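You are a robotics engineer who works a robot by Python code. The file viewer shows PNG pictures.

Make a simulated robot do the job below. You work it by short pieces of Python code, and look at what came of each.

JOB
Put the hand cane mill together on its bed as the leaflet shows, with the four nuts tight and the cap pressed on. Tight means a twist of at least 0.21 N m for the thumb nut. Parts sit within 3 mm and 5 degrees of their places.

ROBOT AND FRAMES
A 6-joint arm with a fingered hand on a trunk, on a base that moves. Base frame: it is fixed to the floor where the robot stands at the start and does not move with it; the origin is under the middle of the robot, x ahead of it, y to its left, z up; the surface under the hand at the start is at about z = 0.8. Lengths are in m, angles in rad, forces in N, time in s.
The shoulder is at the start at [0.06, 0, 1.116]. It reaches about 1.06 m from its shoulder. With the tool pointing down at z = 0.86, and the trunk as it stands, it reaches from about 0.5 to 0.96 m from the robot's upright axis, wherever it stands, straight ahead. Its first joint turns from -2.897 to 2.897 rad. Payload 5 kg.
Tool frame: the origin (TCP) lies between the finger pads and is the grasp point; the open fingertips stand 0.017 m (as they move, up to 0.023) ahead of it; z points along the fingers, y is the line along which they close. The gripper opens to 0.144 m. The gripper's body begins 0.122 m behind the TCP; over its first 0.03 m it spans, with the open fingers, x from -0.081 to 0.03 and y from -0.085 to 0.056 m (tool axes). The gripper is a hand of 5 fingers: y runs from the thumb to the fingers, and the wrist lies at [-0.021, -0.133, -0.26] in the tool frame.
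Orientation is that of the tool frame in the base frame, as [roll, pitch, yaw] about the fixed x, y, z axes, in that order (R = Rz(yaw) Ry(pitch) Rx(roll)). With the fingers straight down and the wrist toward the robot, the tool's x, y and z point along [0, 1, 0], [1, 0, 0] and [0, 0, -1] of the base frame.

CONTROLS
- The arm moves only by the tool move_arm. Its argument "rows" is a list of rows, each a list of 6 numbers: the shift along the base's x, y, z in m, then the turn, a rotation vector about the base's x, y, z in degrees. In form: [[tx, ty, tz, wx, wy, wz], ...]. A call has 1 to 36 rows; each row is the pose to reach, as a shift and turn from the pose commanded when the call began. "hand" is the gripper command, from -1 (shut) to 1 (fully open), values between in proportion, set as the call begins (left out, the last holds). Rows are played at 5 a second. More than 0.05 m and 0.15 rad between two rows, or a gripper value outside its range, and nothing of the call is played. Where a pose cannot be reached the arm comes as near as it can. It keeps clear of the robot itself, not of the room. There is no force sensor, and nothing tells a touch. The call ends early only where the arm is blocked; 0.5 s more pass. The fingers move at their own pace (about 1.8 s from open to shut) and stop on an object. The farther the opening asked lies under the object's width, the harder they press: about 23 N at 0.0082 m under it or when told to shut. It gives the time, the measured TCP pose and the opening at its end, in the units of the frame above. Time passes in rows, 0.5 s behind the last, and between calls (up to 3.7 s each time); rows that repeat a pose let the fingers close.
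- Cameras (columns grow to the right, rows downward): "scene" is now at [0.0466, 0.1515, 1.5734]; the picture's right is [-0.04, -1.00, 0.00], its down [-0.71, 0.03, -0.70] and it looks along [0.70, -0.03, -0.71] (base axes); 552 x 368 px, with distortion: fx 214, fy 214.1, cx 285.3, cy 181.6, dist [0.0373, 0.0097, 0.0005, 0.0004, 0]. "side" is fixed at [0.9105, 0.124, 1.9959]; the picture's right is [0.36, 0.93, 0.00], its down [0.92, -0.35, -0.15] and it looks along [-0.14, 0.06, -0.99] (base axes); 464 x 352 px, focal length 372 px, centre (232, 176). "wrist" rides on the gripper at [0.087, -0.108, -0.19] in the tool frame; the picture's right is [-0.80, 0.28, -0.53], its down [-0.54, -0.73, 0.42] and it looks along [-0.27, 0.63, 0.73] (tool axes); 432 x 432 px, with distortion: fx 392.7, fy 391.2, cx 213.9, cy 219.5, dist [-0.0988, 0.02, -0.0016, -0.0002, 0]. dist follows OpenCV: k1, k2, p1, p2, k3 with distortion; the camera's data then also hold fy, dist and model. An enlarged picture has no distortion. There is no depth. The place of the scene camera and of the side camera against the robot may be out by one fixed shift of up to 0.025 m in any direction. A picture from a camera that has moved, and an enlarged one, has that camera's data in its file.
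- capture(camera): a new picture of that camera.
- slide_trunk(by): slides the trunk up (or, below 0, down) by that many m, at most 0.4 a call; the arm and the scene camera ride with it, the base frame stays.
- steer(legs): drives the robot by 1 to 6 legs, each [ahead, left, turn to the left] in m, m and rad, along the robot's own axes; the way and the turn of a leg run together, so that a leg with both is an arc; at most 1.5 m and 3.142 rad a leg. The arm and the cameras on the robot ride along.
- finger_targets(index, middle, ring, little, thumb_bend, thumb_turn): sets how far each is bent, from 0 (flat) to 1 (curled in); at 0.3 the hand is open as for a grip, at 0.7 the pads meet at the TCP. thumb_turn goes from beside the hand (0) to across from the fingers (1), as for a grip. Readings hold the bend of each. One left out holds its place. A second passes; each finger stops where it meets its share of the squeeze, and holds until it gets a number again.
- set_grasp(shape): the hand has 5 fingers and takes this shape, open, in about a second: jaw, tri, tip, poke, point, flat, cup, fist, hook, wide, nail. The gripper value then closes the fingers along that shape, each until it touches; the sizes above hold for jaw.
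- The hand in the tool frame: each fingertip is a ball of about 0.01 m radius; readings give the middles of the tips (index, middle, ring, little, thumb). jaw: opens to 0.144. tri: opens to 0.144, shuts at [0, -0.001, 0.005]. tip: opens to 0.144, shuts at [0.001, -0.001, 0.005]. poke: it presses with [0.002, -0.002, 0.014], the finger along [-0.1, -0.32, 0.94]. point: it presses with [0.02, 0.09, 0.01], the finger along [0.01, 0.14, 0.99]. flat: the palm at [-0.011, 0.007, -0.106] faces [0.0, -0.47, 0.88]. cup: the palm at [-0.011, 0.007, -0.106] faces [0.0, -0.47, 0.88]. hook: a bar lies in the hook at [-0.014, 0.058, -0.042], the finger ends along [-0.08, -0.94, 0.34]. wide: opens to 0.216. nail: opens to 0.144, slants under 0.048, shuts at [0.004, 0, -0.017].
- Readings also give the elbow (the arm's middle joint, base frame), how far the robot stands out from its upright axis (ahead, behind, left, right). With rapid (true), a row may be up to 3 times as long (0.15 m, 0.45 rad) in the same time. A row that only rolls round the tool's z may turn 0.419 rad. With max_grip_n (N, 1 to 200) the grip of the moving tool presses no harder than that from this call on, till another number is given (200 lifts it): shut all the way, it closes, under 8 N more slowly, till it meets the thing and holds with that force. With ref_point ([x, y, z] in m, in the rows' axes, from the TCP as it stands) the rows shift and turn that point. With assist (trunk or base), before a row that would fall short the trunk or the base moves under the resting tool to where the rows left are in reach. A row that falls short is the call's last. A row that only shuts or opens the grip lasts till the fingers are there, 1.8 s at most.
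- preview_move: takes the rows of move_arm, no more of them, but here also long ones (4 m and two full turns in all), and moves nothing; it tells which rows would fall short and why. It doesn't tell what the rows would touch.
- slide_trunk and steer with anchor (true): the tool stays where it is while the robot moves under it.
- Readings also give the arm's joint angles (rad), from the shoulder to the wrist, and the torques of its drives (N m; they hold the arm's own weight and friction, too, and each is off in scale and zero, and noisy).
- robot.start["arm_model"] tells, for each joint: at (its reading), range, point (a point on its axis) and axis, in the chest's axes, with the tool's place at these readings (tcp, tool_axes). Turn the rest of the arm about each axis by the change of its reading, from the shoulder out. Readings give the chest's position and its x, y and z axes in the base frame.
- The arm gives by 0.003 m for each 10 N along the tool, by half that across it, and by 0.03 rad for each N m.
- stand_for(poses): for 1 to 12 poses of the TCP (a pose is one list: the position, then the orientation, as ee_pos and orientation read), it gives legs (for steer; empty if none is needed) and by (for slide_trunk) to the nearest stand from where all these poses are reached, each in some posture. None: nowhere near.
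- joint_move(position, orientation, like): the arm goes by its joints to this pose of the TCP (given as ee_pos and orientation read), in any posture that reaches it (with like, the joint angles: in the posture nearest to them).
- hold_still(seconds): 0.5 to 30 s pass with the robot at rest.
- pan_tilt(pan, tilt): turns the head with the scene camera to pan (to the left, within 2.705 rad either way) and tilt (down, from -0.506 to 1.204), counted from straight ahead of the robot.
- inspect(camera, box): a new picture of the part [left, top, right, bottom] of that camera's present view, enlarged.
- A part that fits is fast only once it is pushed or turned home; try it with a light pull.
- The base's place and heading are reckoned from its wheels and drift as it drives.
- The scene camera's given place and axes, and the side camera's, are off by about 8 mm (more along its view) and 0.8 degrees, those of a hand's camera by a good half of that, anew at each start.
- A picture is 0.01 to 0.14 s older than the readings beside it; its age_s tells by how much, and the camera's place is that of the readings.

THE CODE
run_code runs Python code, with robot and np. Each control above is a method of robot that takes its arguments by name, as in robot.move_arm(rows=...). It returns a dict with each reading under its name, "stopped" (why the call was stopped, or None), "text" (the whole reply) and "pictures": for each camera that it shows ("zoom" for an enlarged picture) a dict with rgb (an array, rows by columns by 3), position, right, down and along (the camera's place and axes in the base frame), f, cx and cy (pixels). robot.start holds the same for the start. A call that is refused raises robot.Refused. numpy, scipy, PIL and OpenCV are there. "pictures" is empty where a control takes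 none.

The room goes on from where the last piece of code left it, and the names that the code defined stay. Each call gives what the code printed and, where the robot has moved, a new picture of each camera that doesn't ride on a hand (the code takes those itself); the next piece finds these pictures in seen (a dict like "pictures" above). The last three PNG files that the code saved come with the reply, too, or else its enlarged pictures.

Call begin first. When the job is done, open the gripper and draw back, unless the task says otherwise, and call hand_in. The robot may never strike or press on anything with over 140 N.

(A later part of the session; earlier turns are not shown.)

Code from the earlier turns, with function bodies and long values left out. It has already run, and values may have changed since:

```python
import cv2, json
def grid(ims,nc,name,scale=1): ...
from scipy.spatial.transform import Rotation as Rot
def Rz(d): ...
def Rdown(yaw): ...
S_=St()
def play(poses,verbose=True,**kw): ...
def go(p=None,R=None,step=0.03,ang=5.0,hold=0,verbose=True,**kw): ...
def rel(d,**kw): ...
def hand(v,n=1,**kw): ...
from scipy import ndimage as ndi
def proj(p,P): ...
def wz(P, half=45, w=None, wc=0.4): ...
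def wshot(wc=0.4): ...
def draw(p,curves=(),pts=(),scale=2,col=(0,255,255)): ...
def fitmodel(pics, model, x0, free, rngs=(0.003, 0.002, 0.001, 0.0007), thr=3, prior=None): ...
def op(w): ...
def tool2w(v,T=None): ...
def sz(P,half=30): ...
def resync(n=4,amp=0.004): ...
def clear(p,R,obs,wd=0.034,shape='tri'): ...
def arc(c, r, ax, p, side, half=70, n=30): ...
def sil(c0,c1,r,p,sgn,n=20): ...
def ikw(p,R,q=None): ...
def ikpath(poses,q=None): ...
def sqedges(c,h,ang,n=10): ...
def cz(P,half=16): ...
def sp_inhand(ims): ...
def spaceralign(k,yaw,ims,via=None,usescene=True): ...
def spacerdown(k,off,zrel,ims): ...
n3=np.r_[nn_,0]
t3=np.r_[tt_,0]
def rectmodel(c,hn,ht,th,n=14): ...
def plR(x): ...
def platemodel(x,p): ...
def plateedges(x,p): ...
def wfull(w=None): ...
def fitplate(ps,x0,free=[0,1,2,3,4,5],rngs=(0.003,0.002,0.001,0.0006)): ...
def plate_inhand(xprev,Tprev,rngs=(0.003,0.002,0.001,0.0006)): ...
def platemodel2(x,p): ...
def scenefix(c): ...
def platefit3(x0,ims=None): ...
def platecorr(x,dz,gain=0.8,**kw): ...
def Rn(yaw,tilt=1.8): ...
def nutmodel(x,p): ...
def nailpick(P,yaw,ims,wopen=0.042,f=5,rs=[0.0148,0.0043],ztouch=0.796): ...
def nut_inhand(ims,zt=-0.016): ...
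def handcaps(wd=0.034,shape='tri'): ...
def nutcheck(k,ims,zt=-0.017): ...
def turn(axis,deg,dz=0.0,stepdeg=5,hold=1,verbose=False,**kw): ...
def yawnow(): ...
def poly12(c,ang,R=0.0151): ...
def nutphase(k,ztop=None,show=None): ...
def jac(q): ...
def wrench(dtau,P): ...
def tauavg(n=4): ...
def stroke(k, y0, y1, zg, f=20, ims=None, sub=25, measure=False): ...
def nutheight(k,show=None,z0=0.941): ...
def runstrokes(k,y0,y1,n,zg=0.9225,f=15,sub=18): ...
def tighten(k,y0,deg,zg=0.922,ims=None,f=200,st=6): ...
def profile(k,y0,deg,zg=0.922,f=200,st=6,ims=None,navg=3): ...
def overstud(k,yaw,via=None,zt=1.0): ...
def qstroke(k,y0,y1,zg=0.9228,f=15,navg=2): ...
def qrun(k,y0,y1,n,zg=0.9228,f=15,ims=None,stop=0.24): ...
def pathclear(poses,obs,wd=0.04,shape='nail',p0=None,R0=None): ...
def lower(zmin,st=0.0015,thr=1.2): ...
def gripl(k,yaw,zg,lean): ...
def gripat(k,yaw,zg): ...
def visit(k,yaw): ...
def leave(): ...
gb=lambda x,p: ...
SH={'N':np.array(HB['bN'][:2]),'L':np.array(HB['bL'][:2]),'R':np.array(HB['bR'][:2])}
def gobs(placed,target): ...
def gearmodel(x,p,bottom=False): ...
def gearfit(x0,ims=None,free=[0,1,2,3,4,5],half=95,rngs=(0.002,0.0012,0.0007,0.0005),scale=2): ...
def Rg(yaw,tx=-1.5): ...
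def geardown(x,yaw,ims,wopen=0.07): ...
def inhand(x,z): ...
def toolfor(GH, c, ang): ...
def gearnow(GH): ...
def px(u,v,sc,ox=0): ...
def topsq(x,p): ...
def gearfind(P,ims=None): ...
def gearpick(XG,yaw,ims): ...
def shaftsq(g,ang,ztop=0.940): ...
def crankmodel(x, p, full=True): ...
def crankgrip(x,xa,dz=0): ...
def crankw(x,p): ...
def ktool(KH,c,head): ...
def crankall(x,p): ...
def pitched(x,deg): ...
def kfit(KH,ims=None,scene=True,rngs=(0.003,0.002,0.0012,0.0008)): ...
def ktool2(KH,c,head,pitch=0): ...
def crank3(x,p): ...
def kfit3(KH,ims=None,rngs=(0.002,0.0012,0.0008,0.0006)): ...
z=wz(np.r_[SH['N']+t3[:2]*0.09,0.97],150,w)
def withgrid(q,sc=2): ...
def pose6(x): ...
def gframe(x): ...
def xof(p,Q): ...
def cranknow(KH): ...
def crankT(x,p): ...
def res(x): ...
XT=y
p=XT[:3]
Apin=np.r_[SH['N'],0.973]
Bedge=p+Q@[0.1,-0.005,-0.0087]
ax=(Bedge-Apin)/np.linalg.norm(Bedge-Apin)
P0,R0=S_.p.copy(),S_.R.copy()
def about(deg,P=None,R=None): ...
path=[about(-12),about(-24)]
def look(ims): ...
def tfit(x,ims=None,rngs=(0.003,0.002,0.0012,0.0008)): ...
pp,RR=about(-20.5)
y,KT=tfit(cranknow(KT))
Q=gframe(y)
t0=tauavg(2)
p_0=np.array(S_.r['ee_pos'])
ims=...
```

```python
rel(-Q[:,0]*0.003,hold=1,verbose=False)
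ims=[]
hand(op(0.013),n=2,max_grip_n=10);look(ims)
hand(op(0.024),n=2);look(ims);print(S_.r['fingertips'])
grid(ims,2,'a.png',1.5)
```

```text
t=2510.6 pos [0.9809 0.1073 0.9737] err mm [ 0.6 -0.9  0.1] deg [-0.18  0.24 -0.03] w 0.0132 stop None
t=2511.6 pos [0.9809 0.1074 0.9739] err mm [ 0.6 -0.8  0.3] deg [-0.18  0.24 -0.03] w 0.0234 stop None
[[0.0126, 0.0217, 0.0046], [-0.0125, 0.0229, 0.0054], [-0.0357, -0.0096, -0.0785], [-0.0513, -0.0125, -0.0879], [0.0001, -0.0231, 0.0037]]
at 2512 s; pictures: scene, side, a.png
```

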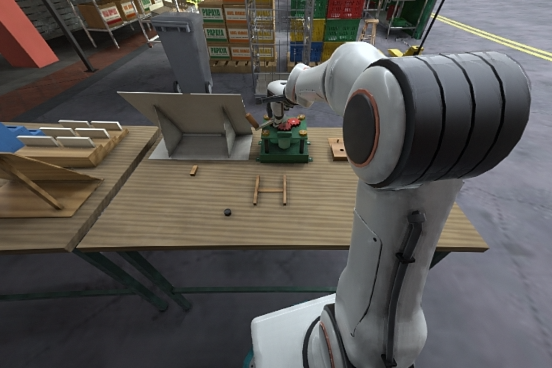

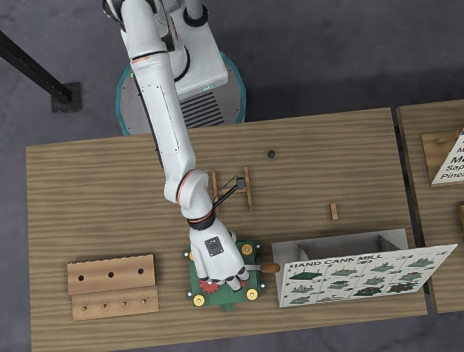

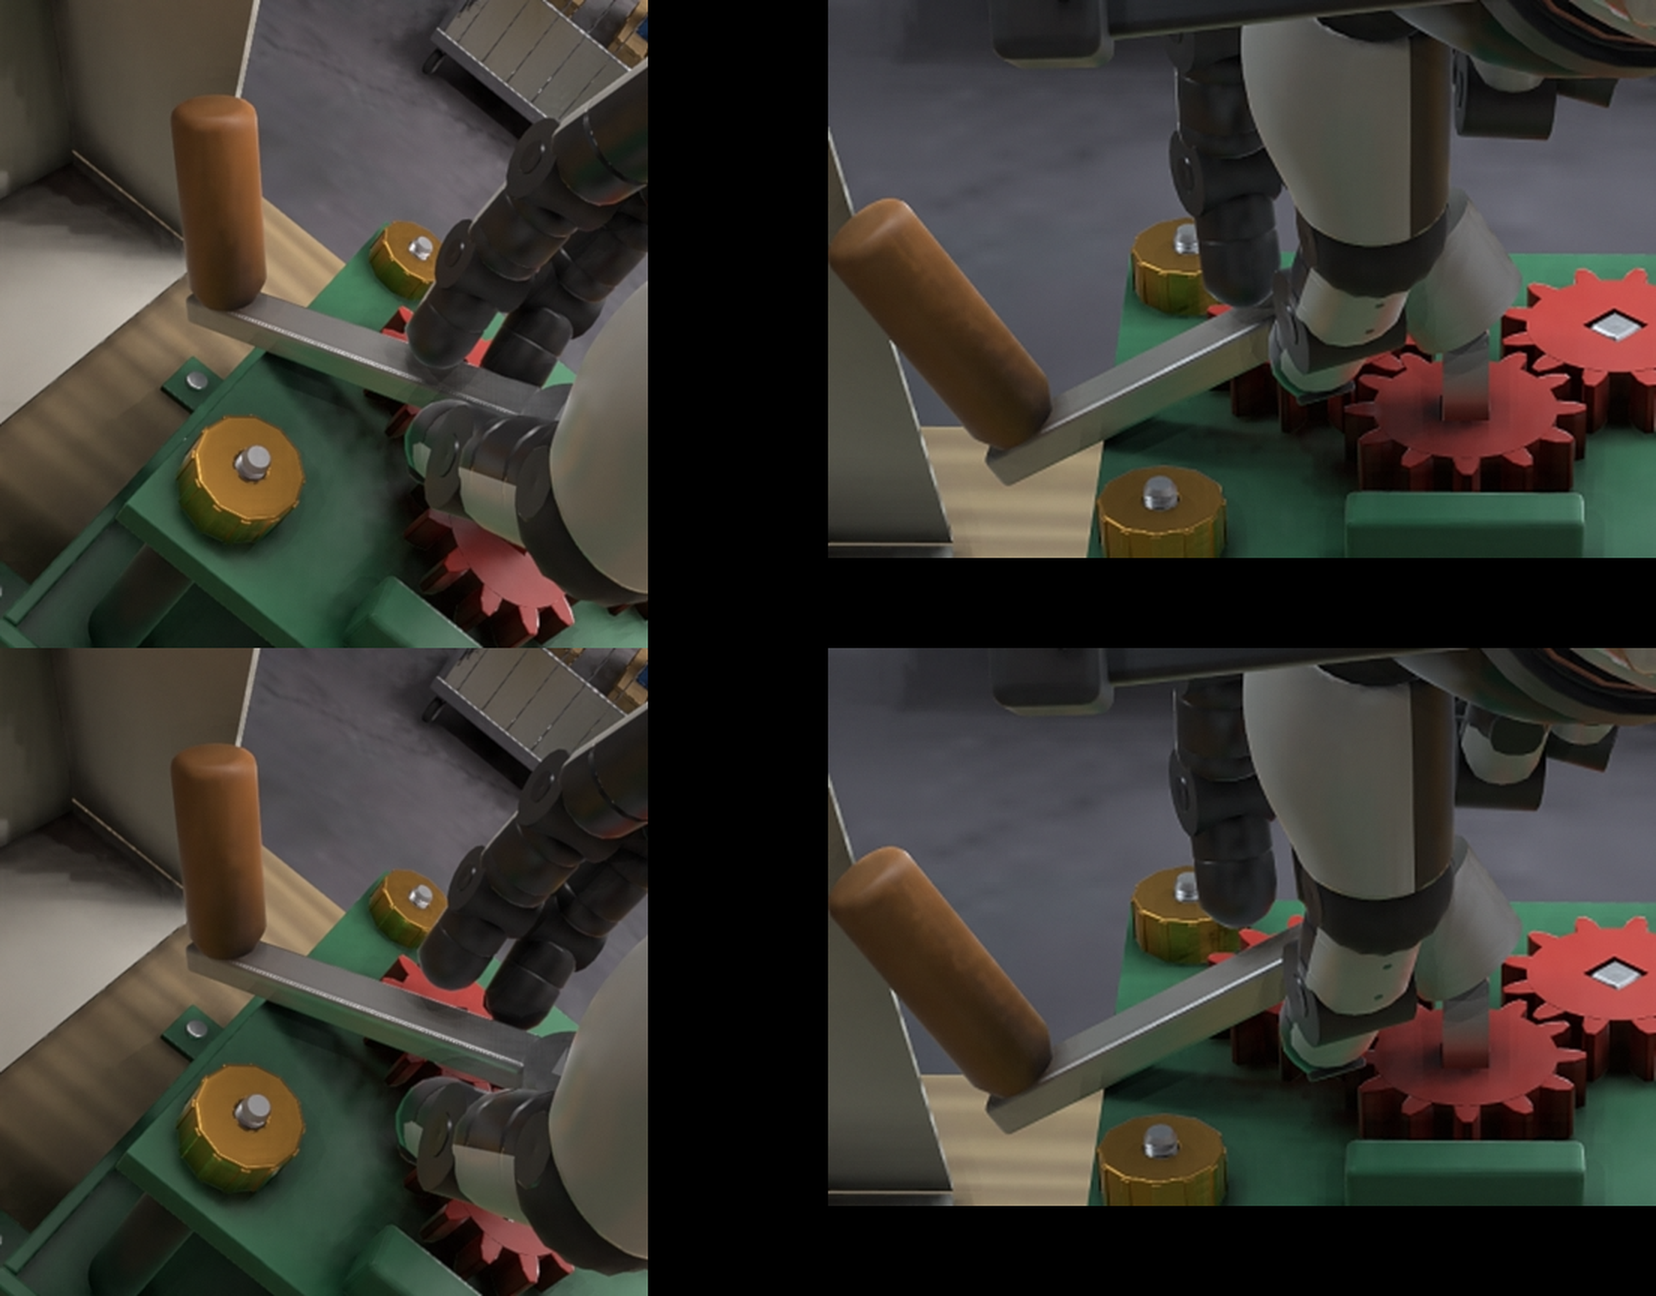

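```python
hand(op(0.052),n=2,verbose=False)
go(S_.p+[0,0,0.05]+t3*0.006,step=0.006,verbose=False)
path=[(S_.p+[0,0,0.01],Rdown(-5)),(np.r_[SH['N']-n3[:2]*0.13-t3[:2]*0.04,1.05],Rdown(5))];ikpath(path)
go(*path[0],step=0.01,ang=3,verbose=False);go(*path[1],step=0.02,hold=1)
x=xof(np.array([0.978,0.082,0.988]),Rot.from_euler('ZYX',[66,34,-4],degrees=True).as_matrix())
s_=sz(np.r_[SH['N']+t3[:2]*0.075,0.96],28);c=cz(np.r_[SH['N']+t3[:2]*0.07,0.97],20)
def crankF(x,p):
    Q=gframe(x);c=x[:3];L=lambda P:(np.array(P)@Q.T+c);a=Q[:,2];out=[];kind=p['kind']
    for sg in (1,-1): out.append((sil(L([x[11],0,0.008]),L([x[11],0,0.055]),x[12],p,sg,25),False))
    out.append((L(np.linspace([0.025,x[9],-x[14]+0.0005],[0.1,x[9],-x[14]+0.0005],40)),False))
    out.append((L(np.linspace([0.025,-x[9],-x[10]],[0.1,-x[9],-x[10]],40)),False))
    aa=np.radians(np.linspace(45,315,50));out.append((L(np.c_[x[6]*np.cos(aa),x[6]*np.sin(aa),0*aa]),False))
    for C,_ in sqedges([0,0,0],x[7],0,10): out.append((L(C),False))
    if kind=='scene':
        for sg in (1,-1): out.append((sil(L([0,0,-0.010]),L([0,0,-0.021]),x[6],p,sg,14),False))
        out.append((arc(c-a*x[8],x[6],a,p,1,50),False))
    return out
s_['kind']='side';c['kind']='scene'
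y,e,n=fitmodel([s_,c],crankF,x,[0,1,2,3,4,5],rngs=(0.004,0.003,0.002,0.0012,0.0008));Q=gframe(y)
print(np.round(y[:3],4),np.round(Rot.from_matrix(Q).as_euler('ZYX',degrees=True),1),e,n,'pin top in crank',np.round(Q.T@(np.r_[0.9746,0.0707,0.975]-y[:3])*1e3,1))
grid([draw(q,[C for C,_ in crankF(y,q)]) for q in (s_,c)],2,'a.png',0.9);XT=y
```

```text
[0.9819 0.114  1.0336] q [ 0.04  0.36  0.    1.25 -0.32  1.03 -0.21] err 0.0000 min|q6| 0.58
[0.8384 0.0657 1.05  ] q [ 0.21 -0.02  0.    1.69 -0.04  1.01 -0.66] err 0.0000 min|q6| 0.98
t=2520.0 pos [0.8406 0.0655 1.0493] err mm [ 2.2 -0.2 -0.7] deg [-0.37  0.29 -0.12] w 0.0502 stop None
[0.9763 0.0831 0.9868] [64.1 32.4 -7.4] 0.10870577452146346 378 pin top in crank [ -3.7  -1.7 -16.7]
at 2520 s; pictures: scene, side, a.png
```

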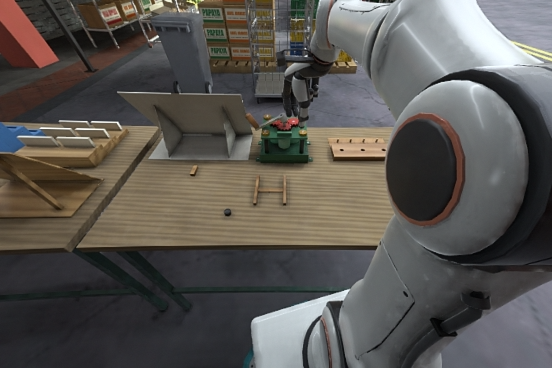

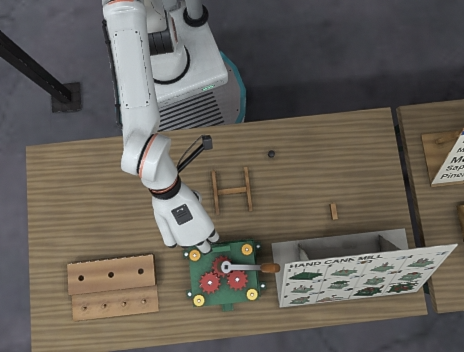

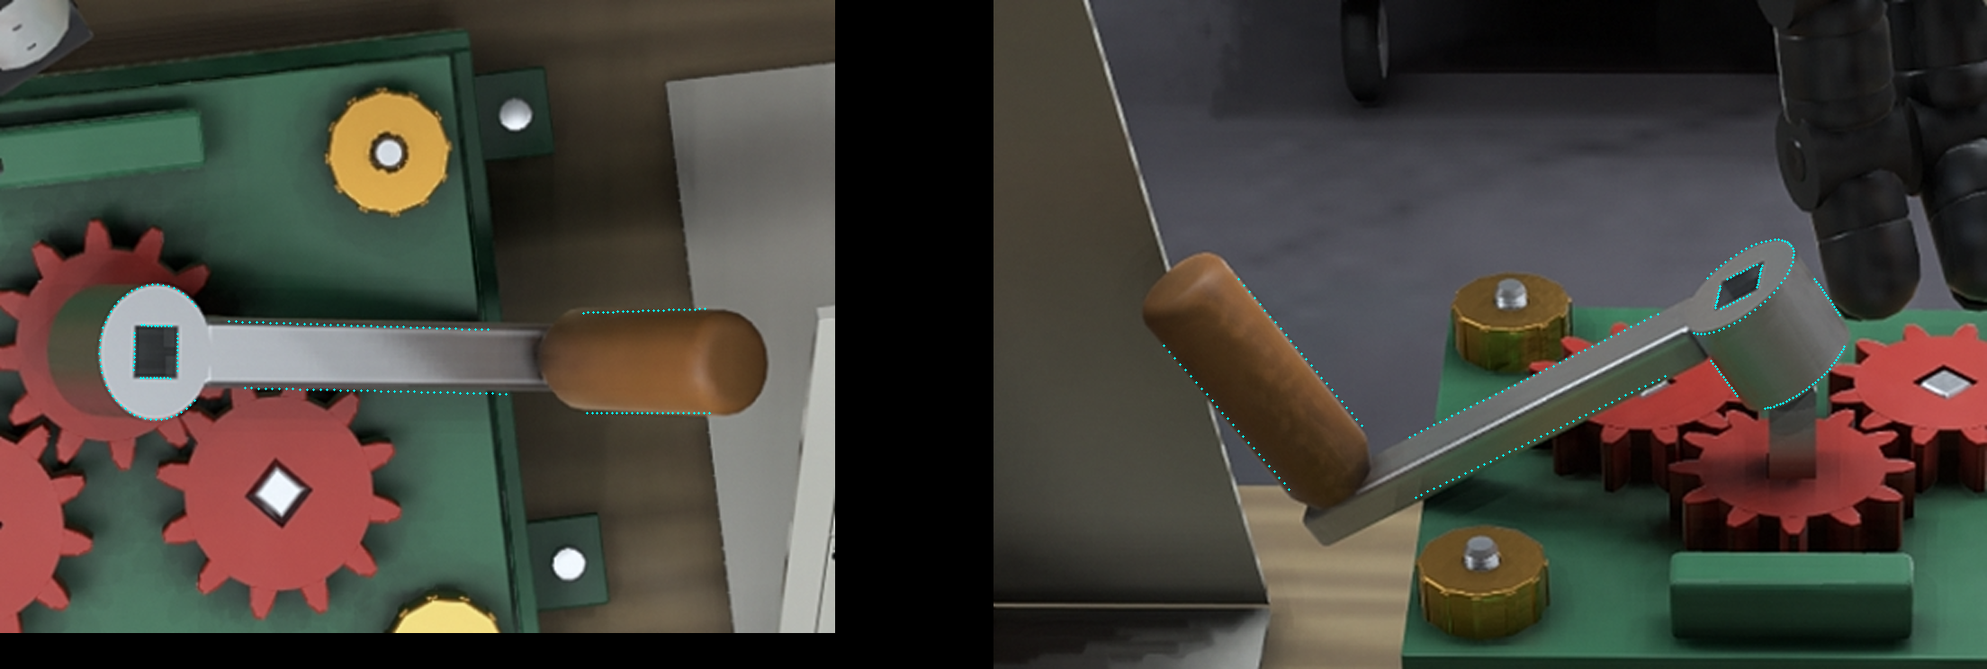

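```python
Q=gframe(XT);p=XT[:3]
def hubgrip(p,Q,rel_lean,zc=-0.0095):
    R=Q@Rot.from_euler('y',-rel_lean,degrees=True).as_matrix()@np.diag([1,-1,-1.])@Rot.from_euler('x',-1.5,degrees=True).as_matrix()
    return p+Q@[0,0,zc]-R@[0,-0.0025,0.005],R
ob=gobs('NLR','N');ob.pop('pin');ob.pop('sN')
for rl in (0,4,8,12):
    pp,RR=hubgrip(p,Q,rl);c_=clear(pp,RR,ob,0.044,'tri');q,e=ikw(pp,RR)
    pf,Rf=hubgrip(np.r_[SH['N'],0.963],Rz(75),rl);cf=clear(pf,Rf,ob,0.036,'tri')
    print(rl,pp,'cam',pp+RR@[0.087,-0.108,-0.19],'clear',c_,np.round(q,2),e,'| final',cf)
```

```text
0 [0.978  0.0798 0.9834] cam [0.9275 0.2877 1.0812] clear (np.float64(0.02361579963812375), 'tab5', array([ 0.   , -0.033,  0.004])) [-0.21  0.49  0.    1.31 -1.34  1.29  0.43] 1.4114509686103902e-09 | final (np.float64(0.002305968194816887), 'gN', array([ 0.   , -0.029,  0.004]))
4 [0.9778 0.0795 0.9836] cam [0.9231 0.2803 1.0932] clear (np.float64(0.02362159430460325), 'tab5', array([ 0.   , -0.033,  0.004])) [-0.19  0.46  0.    1.34 -1.27  1.22  0.45] 4.24395601456155e-12 | final (np.float64(0.0019244961468104609), 'gR', array([-0.0125,  0.028 ,  0.005 ]))
8 [0.9777 0.0792 0.9837] cam [0.9185 0.2722 1.1046] clear (np.float64(0.023626563727862485), 'tab5', array([ 0.   , -0.033,  0.004])) [-0.16  0.43  0.    1.37 -1.19  1.15  0.48] 4.3663746214950846e-14 | final (np.float64(0.0010509632174139465), 'gR', array([-0.0125,  0.028 ,  0.005 ]))
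12 [0.9776 0.079  0.9839] cam [0.9137 0.2633 1.1153] clear (np.float64(0.02363068384472475), 'tab5', array([ 0.   , -0.033,  0.004])) [-0.14  0.4   0.    1.4  -1.12  1.08  0.49] 1.4667228043985322e-15 | final (np.float64(0.0001820538998252956), 'gR', array([-0.0125,  0.028 ,  0.005 ]))
at 2520 s; pictures: none, as the robot has not moved
```

```python
pp,RR=hubgrip(p,Q,4);resync(4)
path=[(np.r_[SH['N']-n3[:2]*0.06,1.07],Rdown(-20)),(pp-RR[:,2]*0.05+[0,0,0.015],RR),(pp-RR[:,2]*0.03,RR),(pp,RR)]
ikpath(path);ob2=dict(ob);ob2['handle']=(1.028,0.205,0.99,0.014);pathclear(path,ob2,0.046,'tri')
hand(op(0.046),n=1,verbose=False)
for a_,b_ in path[:3]: go(a_,b_,step=0.015,ang=4,verbose=False)
hand(op(0.046),n=1,verbose=False);z0=wz(p,70)
go(pp,RR,step=0.005,hold=1)
z=wz(p+Q@[0.02,0,0],100);z['kind']='wrist';z0['kind']='wrist'
grid([draw(q,[C for C,_ in crankF(XT,q)]) for q in (z0,z)],2,'a.png',1.1)
```

```text
resync [ 0.8231 -0.6594  0.    ] [-0.3652  0.2326 -0.119 ]
[0.9163 0.0862 1.07  ] q [ 0.03  0.17  0.    1.42 -0.54  1.11  0.1 ] err 0.0000 min|q6| 1.00
[0.9811 0.104  1.042 ] q [-0.23  0.48  0.    1.17 -1.26  1.37  0.3 ] err 0.0000 min|q6| 1.15
[0.9798 0.0942 1.0097] q [-0.21  0.47  0.    1.26 -1.26  1.29  0.38] err 0.0000 min|q6| 1.29
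[0.9778 0.0795 0.9836] q [-0.19  0.46  0.    1.34 -1.27  1.22  0.45] err 0.0000 min|q6| 1.22
[0.916 0.086 1.07 ] clear 98.8 mm tab0 [-0.012  0.033  0.005]
[0.981 0.104 1.042] clear 68.5 mm lf0 [ 0.009 -0.046 -0.1  ]
[0.98  0.094 1.01 ] clear 48.7 mm tab7 [ 0.    -0.034  0.004]
[0.978 0.08  0.984] clear 23.2 mm tab5 [ 0.    -0.034  0.004]
t=2530.8 pos [0.9772 0.0805 0.9834] err mm [-0.6  1.  -0.2] deg [ 0.15 -0.21  0.31] w 0.0454 stop None
at 2531 s; pictures: scene, side, a.png
```

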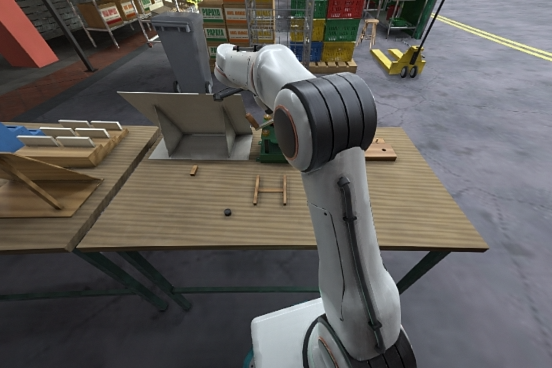

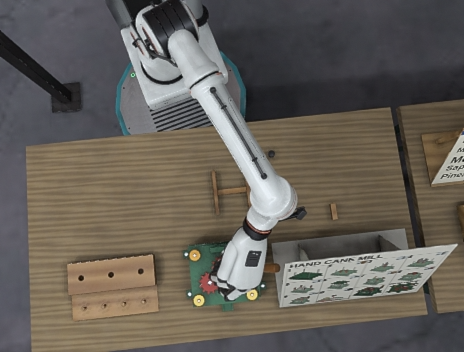

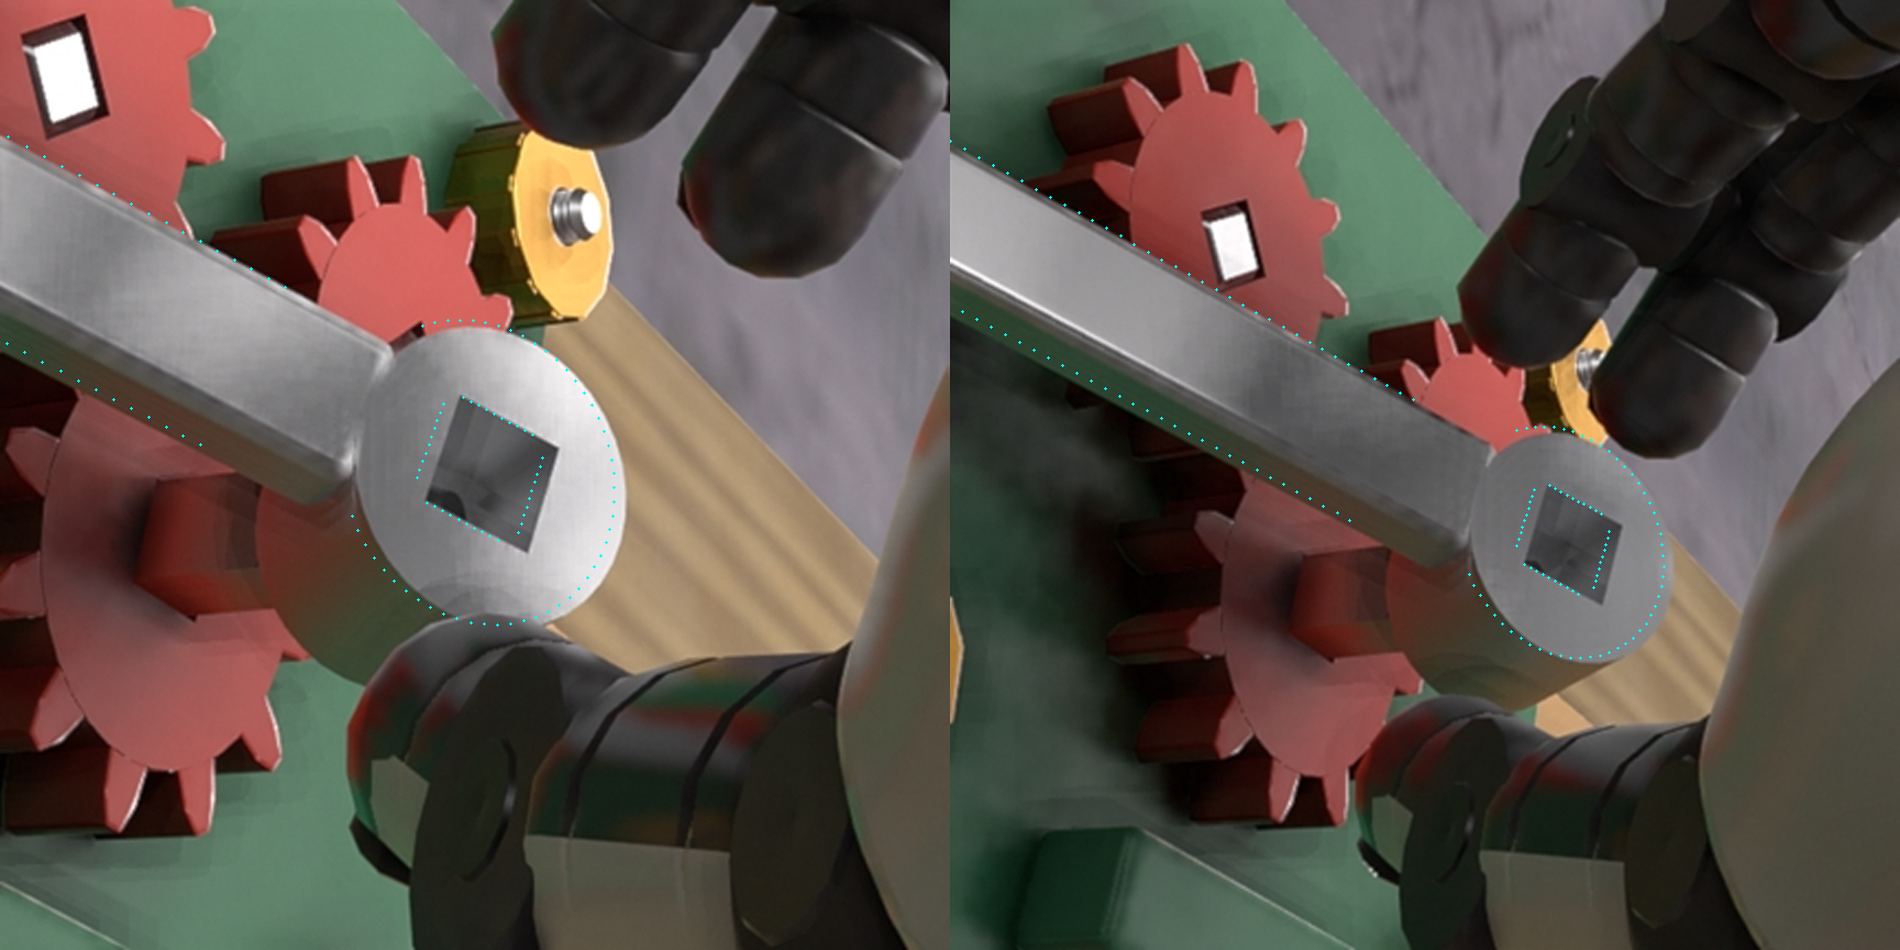

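```python
def crankW(x,p):
    Q=gframe(x);c=x[:3];L=lambda P:(np.array(P)@Q.T+c);a=Q[:,2];out=[]
    out.append((L(np.linspace([0.028,-x[9],-x[10]],[0.1,-x[9],-x[10]],40)),False))
    out.append((L(np.linspace([0.02,x[9]-0.0005,-0.0012],[0.1,x[9]-0.0005,-0.0012],40)),False))
    aa=np.radians(np.linspace(40,320,50));out.append((L(np.c_[x[6]*np.cos(aa),x[6]*np.sin(aa),0*aa]),False))
    for C,_ in sqedges([0,0,0],x[7],0,12): out.append((L(C),False))
    for sg in (1,-1): out.append((sil(L([x[11],0,0.008]),L([x[11],0,0.05]),x[12],p,sg,25),False))
    return out
def hfit(x,ims=None,rngs=(0.002,0.0012,0.0008,0.0005)):
    Q=gframe(x);w=wshot();z=wz(x[:3],60,w);z2=wz(x[:3]+Q@[0.09,0,0.02],110,w)
    y,e,n=fitmodel([z,z2],crankW,x,[0,1,2,3,4,5],rngs=rngs,prior=lambda xx:np.r_[(xx[:3]-x[:3])*200,(xx[3:6]-x[3:6])*3])
    Q=gframe(y);K=inhand(y,z);foot=y[:3]-Q[:,2]*y[8]
    print('t',S_.r['time'],'crank',np.round(y[:3],4),'ZYX',np.round(Rot.from_matrix(Q).as_euler('ZYX',degrees=True),1),'res %.3f'%e,n,'foot-N',np.round((foot[:2]-SH['N'])*1e3,1),round(foot[2],4),'hub in tool',np.round(K[0]*1e3,1),'axis in tool',np.round(np.degrees(K[1][:2,2]),1))
    if ims is not None: ims+=[draw(q,[C for C,_ in crankW(y,q)],scale=1) for q in (z,z2)]
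    return y,K
ims=[];y,KH=hfit(XT,ims)
pp,RR=hubgrip(y[:3],gframe(y),4);print((pp-S_.p)*1e3)
go(S_.p+np.clip(pp-S_.p,-0.0015,0.0015),hold=1,verbose=False)
hand(-1,n=3,max_grip_n=5,verbose=False);print(S_.r['fingertips'])
hand(-1,n=2,max_grip_n=200);print(S_.r['fingertips'])
y,KH=hfit(y,ims);grid(ims,4,'a.png',1.1)
```

```text
t 2530.8 crank [0.9751 0.0844 0.9891] ZYX [65.  31.8 -5.2] res 0.046 241 foot-N [-2.4  1.7] 0.9693 hub in tool [ 0.1 -3.  -6.9] axis in tool [3.6 3.4]
[-1.2428  1.4403  2.1187]
[[0.0117, 0.0195, 0.0053], [-0.0118, 0.0205, 0.0049], [-0.0354, -0.007, -0.087], [-0.0516, -0.0095, -0.095], [-0.0005, -0.0238, 0.0048]]
t=2534.6 pos [0.9769 0.0799 0.9865] err mm [ 0.3 -1.1  1.4] deg [ 0.17 -0.16  0.34] w 0.0208 stop None
[[0.0118, 0.0177, 0.0049], [-0.0124, 0.0195, 0.0053], [-0.0364, -0.0071, -0.0918], [-0.052, -0.0081, -0.0992], [-0.0004, -0.0218, 0.0045]]
t 2534.6 crank [0.9776 0.0839 0.9899] ZYX [65.8 32.7 -5.3] res 0.050 220 foot-N [0.1 0.8] 0.9704 hub in tool [ 0.7  0.4 -5.2] axis in tool [4.4 2.8]
at 2535 s; pictures: scene, side, a.png
```

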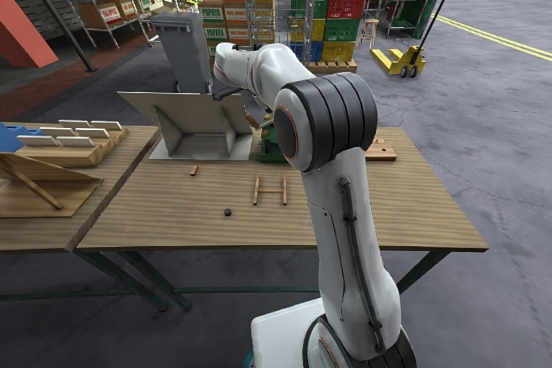

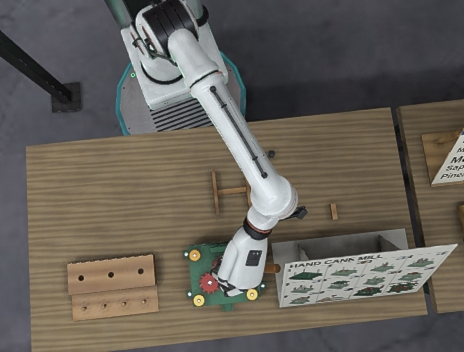

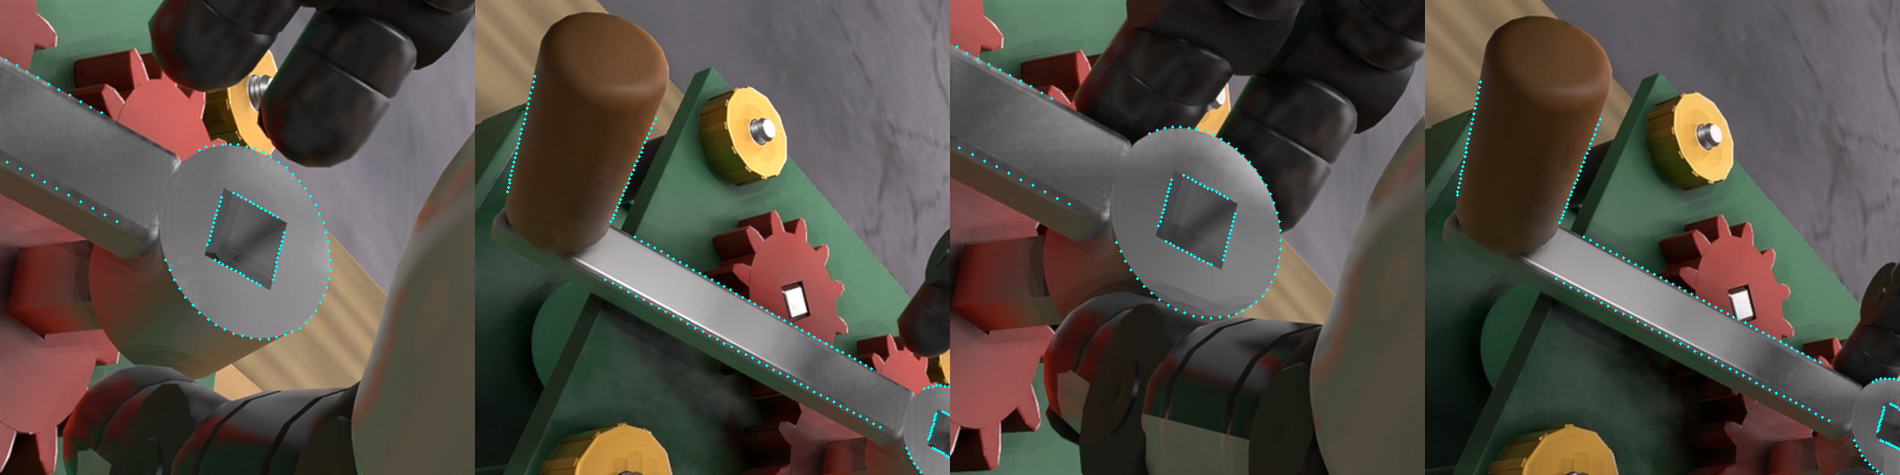

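```python
def swing(Qnow,Qt,F,d,ang=3.5,hold=1):
    rv=Rot.from_matrix(Qt@Qnow.T).as_rotvec();n=max(2,int(np.ceil(np.degrees(np.linalg.norm(rv))/ang)),int(np.ceil(np.linalg.norm(d)/0.002)));ps=[]
    for i in range(1,n+1):
        G=Rot.from_rotvec(rv*i/n).as_matrix();ps.append((F+G@(S_.p-F)+np.array(d)*i/n,G@S_.R))
    return play(ps+[ps[-1]]*hold)
Eu=lambda h,p_,r:Rot.from_euler('ZYX',[h,p_,r],degrees=True).as_matrix()
Qn=Eu(65,32.5,-6);F=np.array([0.9745,0.0707,0.968])
swing(Qn,Eu(75,-1.5,0),F,[0,0,-0.001])
ims=[];y,KH=hfit(cranknow(KH),ims,rngs=(0.004,0.003,0.002,0.0012,0.0008,0.0005));c=cz(np.r_[SH['N']+t3[:2]*0.05,0.975],20)
grid(ims+[draw(c,[C for C,_ in crankmodel(y,c)],scale=1)],3,'a.png',1.15);print(S_.r['fingertips'])
```

```text
t=2537.2 pos [0.9736 0.0689 0.9864] err mm [-0.3 -0.8 -0.6] deg [ 0.1  -0.34  0.18] w 0.0174 stop None
t 2537.2 crank [0.974  0.076  0.9974] ZYX [70.7  7.5  4.4] res 0.139 91 foot-N [-3.  3.] 0.9743 hub in tool [ 7.7 -0.8 -9.6] axis in tool [12.7  7.5]
[[0.0126, 0.0165, 0.005], [-0.0137, 0.0173, 0.0052], [-0.0363, -0.0055, -0.0931], [-0.0523, -0.0082, -0.1], [0.0006, -0.0181, 0.0034]]
at 2537 s; pictures: scene, side, a.png
```

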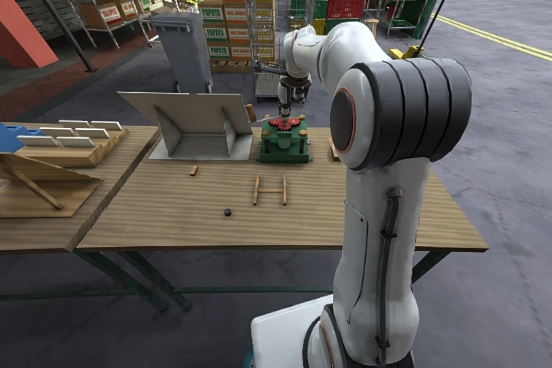

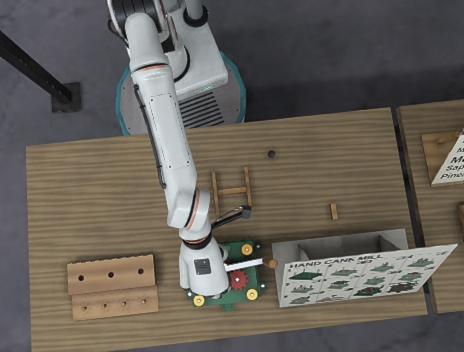

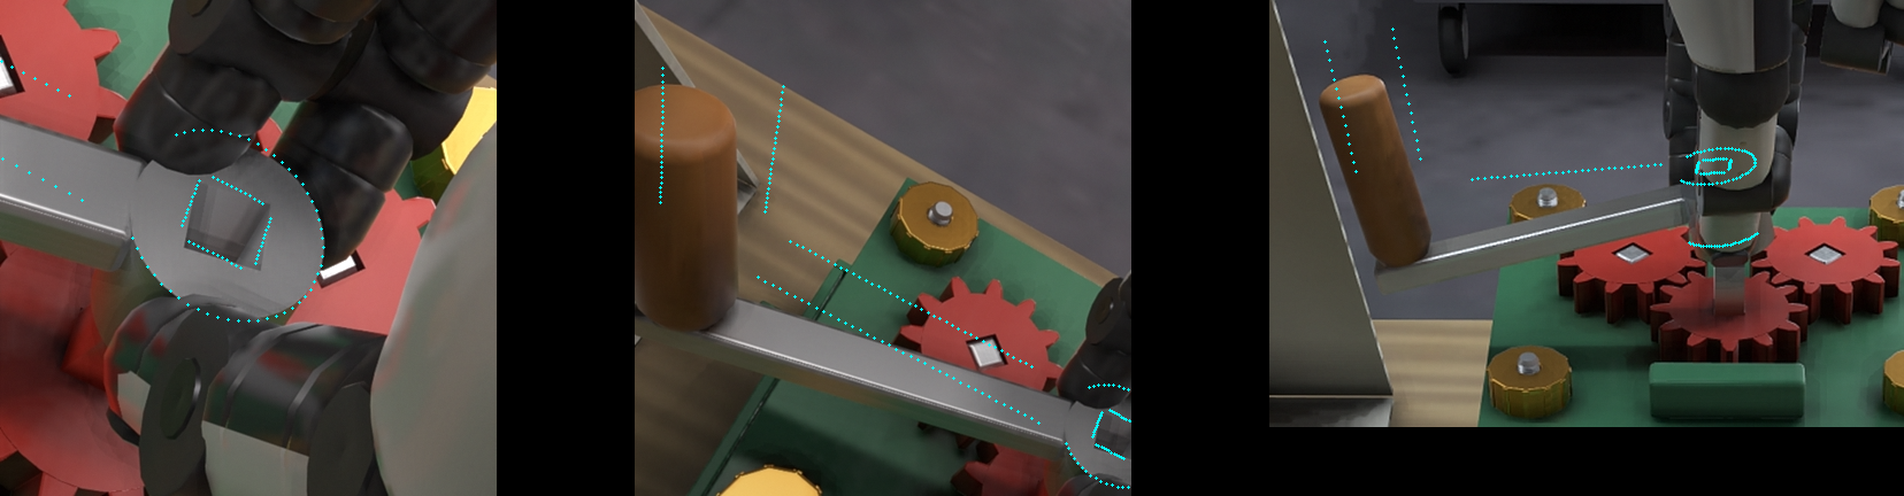

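```python
def allfit(x,ims=None,rngs=(0.004,0.003,0.002,0.0012,0.0008),side=True):
    Q=gframe(x);w=wshot();P=[wz(x[:3],60,w),wz(x[:3]+Q@[0.09,0,0.02],110,w),cz(x[:3]+Q@[0.06,0,0.01],20),sz(x[:3]+Q@[0.08,0,0.01],24)]
    for q,kd in zip(P,('wrist','wrist','scene','side')): q['kind']=kd
    def m(x,p):
        if p['kind']=='wrist': return crankW(x,p)
        Q=gframe(x);c=x[:3];L=lambda P:(np.array(P)@Q.T+c);out=[]
        out.append((L(np.linspace([0.04,-x[9],-x[10]],[0.1,-x[9],-x[10]],40)),False))
        if p['kind']=='scene':
            out.append((L(np.linspace([0.03,x[9],-x[14]+0.0005],[0.12,x[9],-x[14]+0.0005],40)),False))
            for sg in (1,-1): out.append((sil(L([x[11],0,0.008]),L([x[11],0,0.055]),x[12],p,sg,25),False))
        else:
            out.append((L(np.linspace([0.04,x[9],-0.003],[0.1,x[9],-0.003],40)),False))
            out.append((arc(L([x[11],0,x[13]-0.002]),x[12]-0.0003,Q[:,2],p,-1,85,30),False))
        return out
    y,e,n=fitmodel(P,m,x,[0,1,2,3,4,5],rngs=rngs,prior=lambda xx:np.r_[(xx[:3]-x[:3])*100,(xx[3:6]-x[3:6])*2])
    Q=gframe(y);K=inhand(y,P[0]);foot=y[:3]-Q[:,2]*y[8]
    print('t',S_.r['time'],'crank',np.round(y[:3],4),'ZYX',np.round(Rot.from_matrix(Q).as_euler('ZYX',degrees=True),1),'res %.3f'%e,n,'foot-N',np.round((foot[:2]-SH['N'])*1e3,1),round(foot[2],4),'hub in tool',np.round(K[0]*1e3,1),'axis in tool',np.round(np.degrees(K[1][:2,2]),1))
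    print('   tips in crank',[np.round(Q.T@(tool2w(S_.r['fingertips'][t])-y[:3])*1e3,1) for t in (0,1,4)])
    if ims is not None: ims+=[draw(q,[C for C,_ in m(y,q)],scale=1) for q in P]
    return y,K
Q0=Eu(83,14.5,0);ims=[];y,KH=allfit(xof(np.array([0.9745,0.0707,0.9635])+Q0[:,2]*0.0233,Q0),ims);grid(ims,2,'a.png',1.5)
```

```text
t 2537.2 crank [0.9741 0.0781 0.9834] ZYX [84.7  9.4  3.9] res 0.154 170 foot-N [-2.1  3.8] 0.9605 hub in tool [ 8.3 -1.9  4.4] axis in tool [15.4  4.7]
   tips in crank [array([  1.3, -19.2,   2. ]), array([-23.8, -15.8,  -5.1]), array([-4. , 16.8, -2.3])]
at 2537 s; pictures: a.png
```

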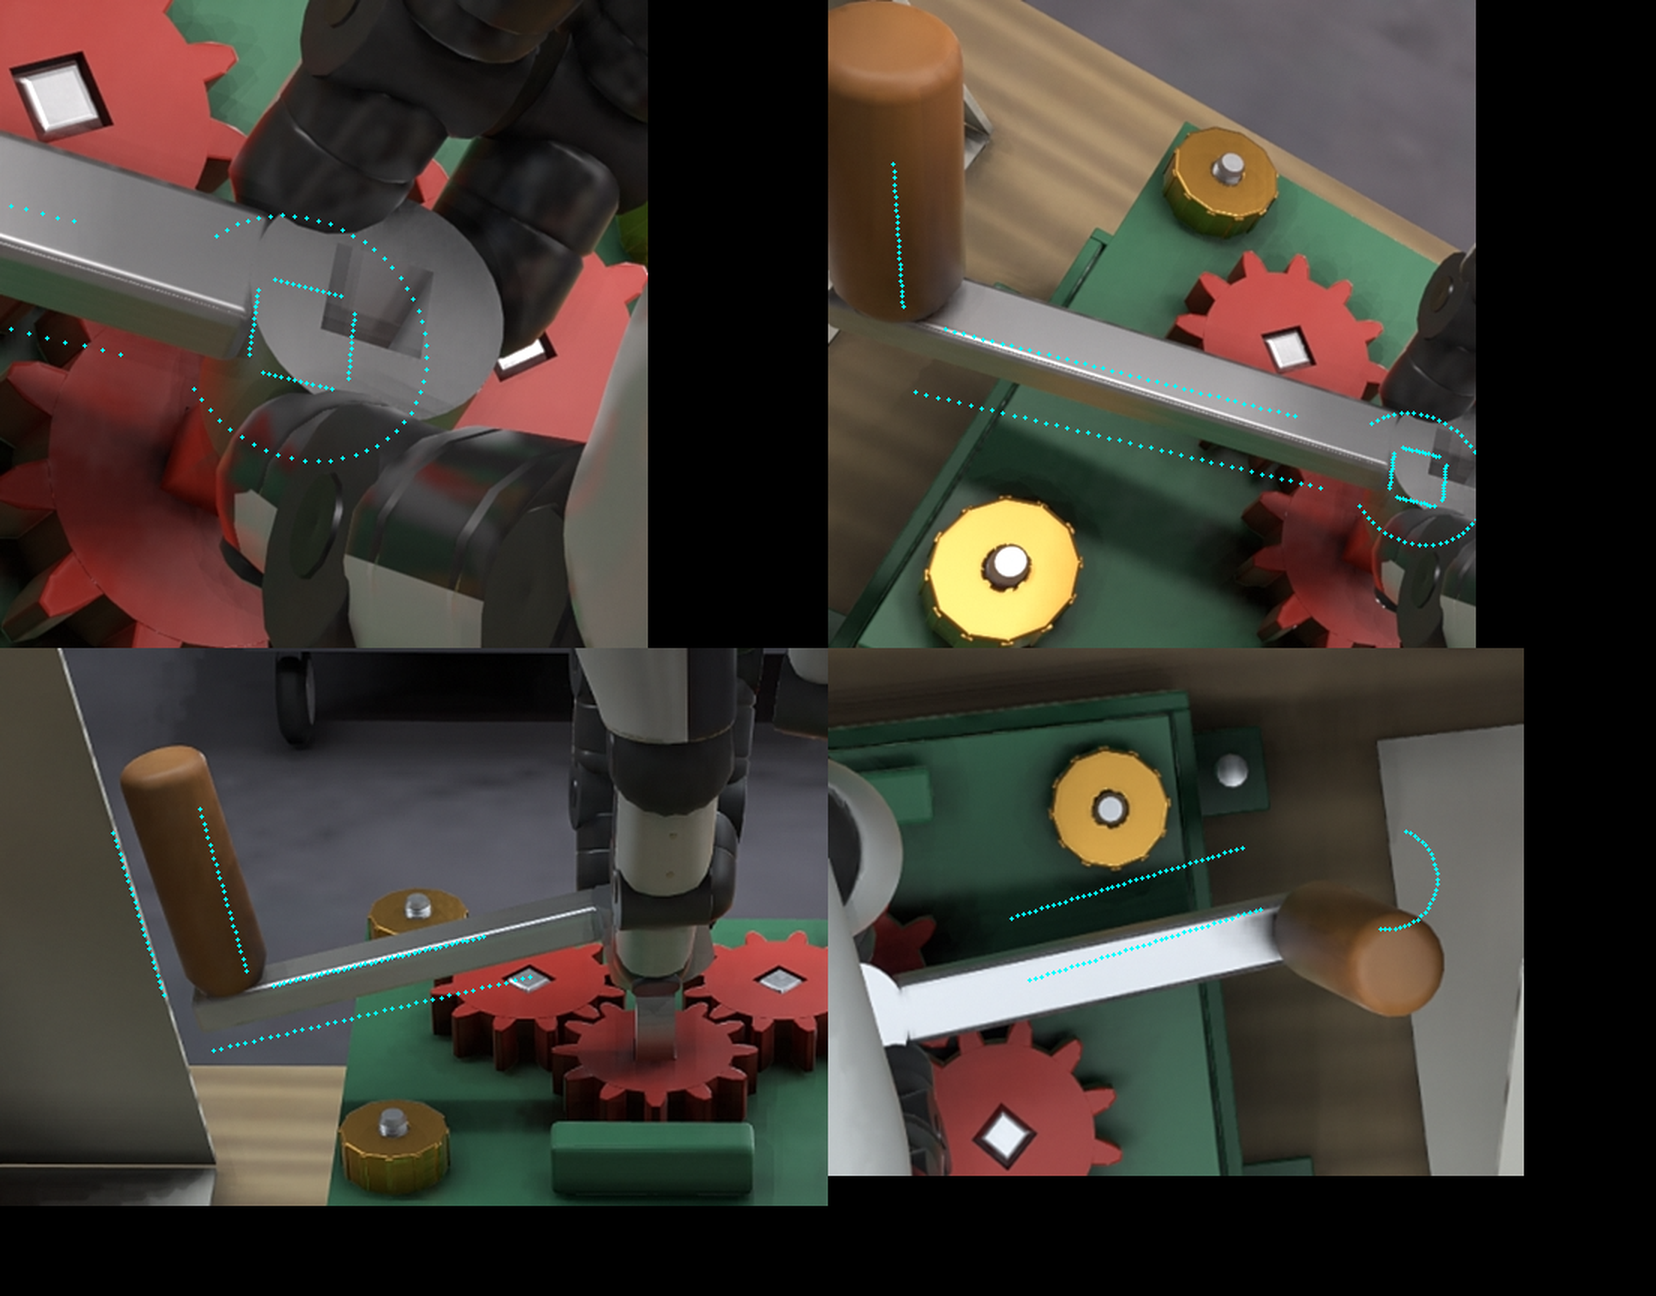

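```python
from scipy.optimize import minimize
def kmodel(x,p):
    if p['kind']=='wrist': return crankW(x,p)
    Q=gframe(x);c=x[:3];L=lambda P:(np.array(P)@Q.T+c);out=[]
    out.append((L(np.linspace([0.04,-x[9],-x[10]],[0.1,-x[9],-x[10]],40)),False))
    if p['kind']=='scene':
        out.append((L(np.linspace([0.03,x[9],-x[14]+0.0005],[0.12,x[9],-x[14]+0.0005],40)),False))
        for sg in (1,-1): out.append((sil(L([x[11],0,0.008]),L([x[11],0,0.055]),x[12],p,sg,25),False))
        out.append((arc(L([x[11],0,x[13]]),x[12]-0.0012,Q[:,2],p,-1,60,25),False))
    else:
        out.append((L(np.linspace([0.04,x[9],-0.003],[0.1,x[9],-0.003],40)),False))
        out.append((arc(L([x[11],0,x[13]-0.002]),x[12]-0.0003,Q[:,2],p,-1,85,30),False))
    return out
def kx(v):  # foot x,y,z (mm), heading,pitch,roll
    Q=Eu(*v[3:6]);return xof(np.array(v[:3])/1e3+Q[:,2]*0.0233,Q)
def allfit(v0,ims=None,spread=(1,1,3,5,4,5),nstart=8):
    x=kx(v0);Q=gframe(x);w=wshot();P=[wz(x[:3],60,w),wz(x[:3]+Q@[0.09,0,0.02],110,w),cz(x[:3]+Q@[0.06,0,0.01],20),sz(x[:3]+Q@[0.08,0,0.01],24)]
    GM=[]
    for q,kd in zip(P,('wrist','wrist','scene','side')):
        q['kind']=kd;im=cv2.GaussianBlur(np.log(np.asarray(q['rgb']).astype(np.float32)+20),(0,0),1.0);g=np.sqrt((cv2.Sobel(im,cv2.CV_32F,1,0)**2+cv2.Sobel(im,cv2.CV_32F,0,1)**2).sum(2))
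        g=np.minimum(g,0.5);mpp=np.linalg.norm(x[:3]-q['position'])/q['f'];GM.append([cv2.GaussianBlur(g,(0,0),s/mpp) for s in (0.0012,0.0004)])
    def sc(v,l):
        x=kx(v);t=0
        for q,g in zip(P,GM):
            U=proj(q,np.vstack([C for C,_ in kmodel(x,q)]));t+=ndi.map_coordinates(g[l],[U[:,1],U[:,0]],order=1,mode='constant').mean()
        return -t+0.002*((v[0]-974.5)**2+(v[1]-70.7)**2)
    rng=np.random.default_rng(0);C=[np.array(v0,float)+rng.normal(size=6)*spread for _ in range(500)];C.sort(key=lambda v:sc(v,0));R_=[]
    for v in C[:nstart]:
        for l,stp in ((0,1.5),(1,0.5)): v=minimize(sc,v,args=(l,),method='Nelder-Mead',options=dict(initial_simplex=np.vstack([v,v+np.eye(6)*stp]),maxfev=160)).x
        R_.append((sc(v,1),v))
    v=min(R_,key=lambda r:r[0])[1];x=kx(v)
    y,e,n=fitmodel(P,kmodel,x,[0,1,2,3,4,5],rngs=(0.001,0.0007),prior=lambda xx:np.r_[(xx[:3]-x[:3])*300,(xx[3:6]-x[3:6])*10])
    Q=gframe(y);K=inhand(y,P[0]);foot=y[:3]-Q[:,2]*y[8];v=np.r_[foot*1e3,Rot.from_matrix(Q).as_euler('ZYX',degrees=True)]
    print('t',S_.r['time'],'foot',np.round(v[:3],1),'head,pitch,roll',np.round(v[3:],1),'res %.3f'%e,n,'hub in tool',np.round(K[0]*1e3,1),'axis in tool',np.round(np.degrees(K[1][:2,2]),1))
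    print('   tips in crank',[np.round(Q.T@(tool2w(S_.r['fingertips'][t])-y[:3])*1e3,1) for t in (0,1,4)])
    if ims is not None: ims+=[draw(q,[C for C,_ in kmodel(y,q)],scale=1) for q in P]
    return y,K,v
ims=[];y,KH,v=allfit([974.5,70.7,966,82,14,8],ims);grid(ims,2,'a.png',1.5)
```

```text
t 2537.2 foot [972.3  68.2 969.2] head,pitch,roll [79.  13.4  7.6] res 0.136 382 hub in tool [ 4.7  2.  -4.1] axis in tool [19.1  9. ]
   tips in crank [array([  9.6, -16.5,  -3.5]), array([-15.2, -16.3, -12.3]), array([  1. ,  18.3, -11.3])]
at 2537 s; pictures: a.png
```

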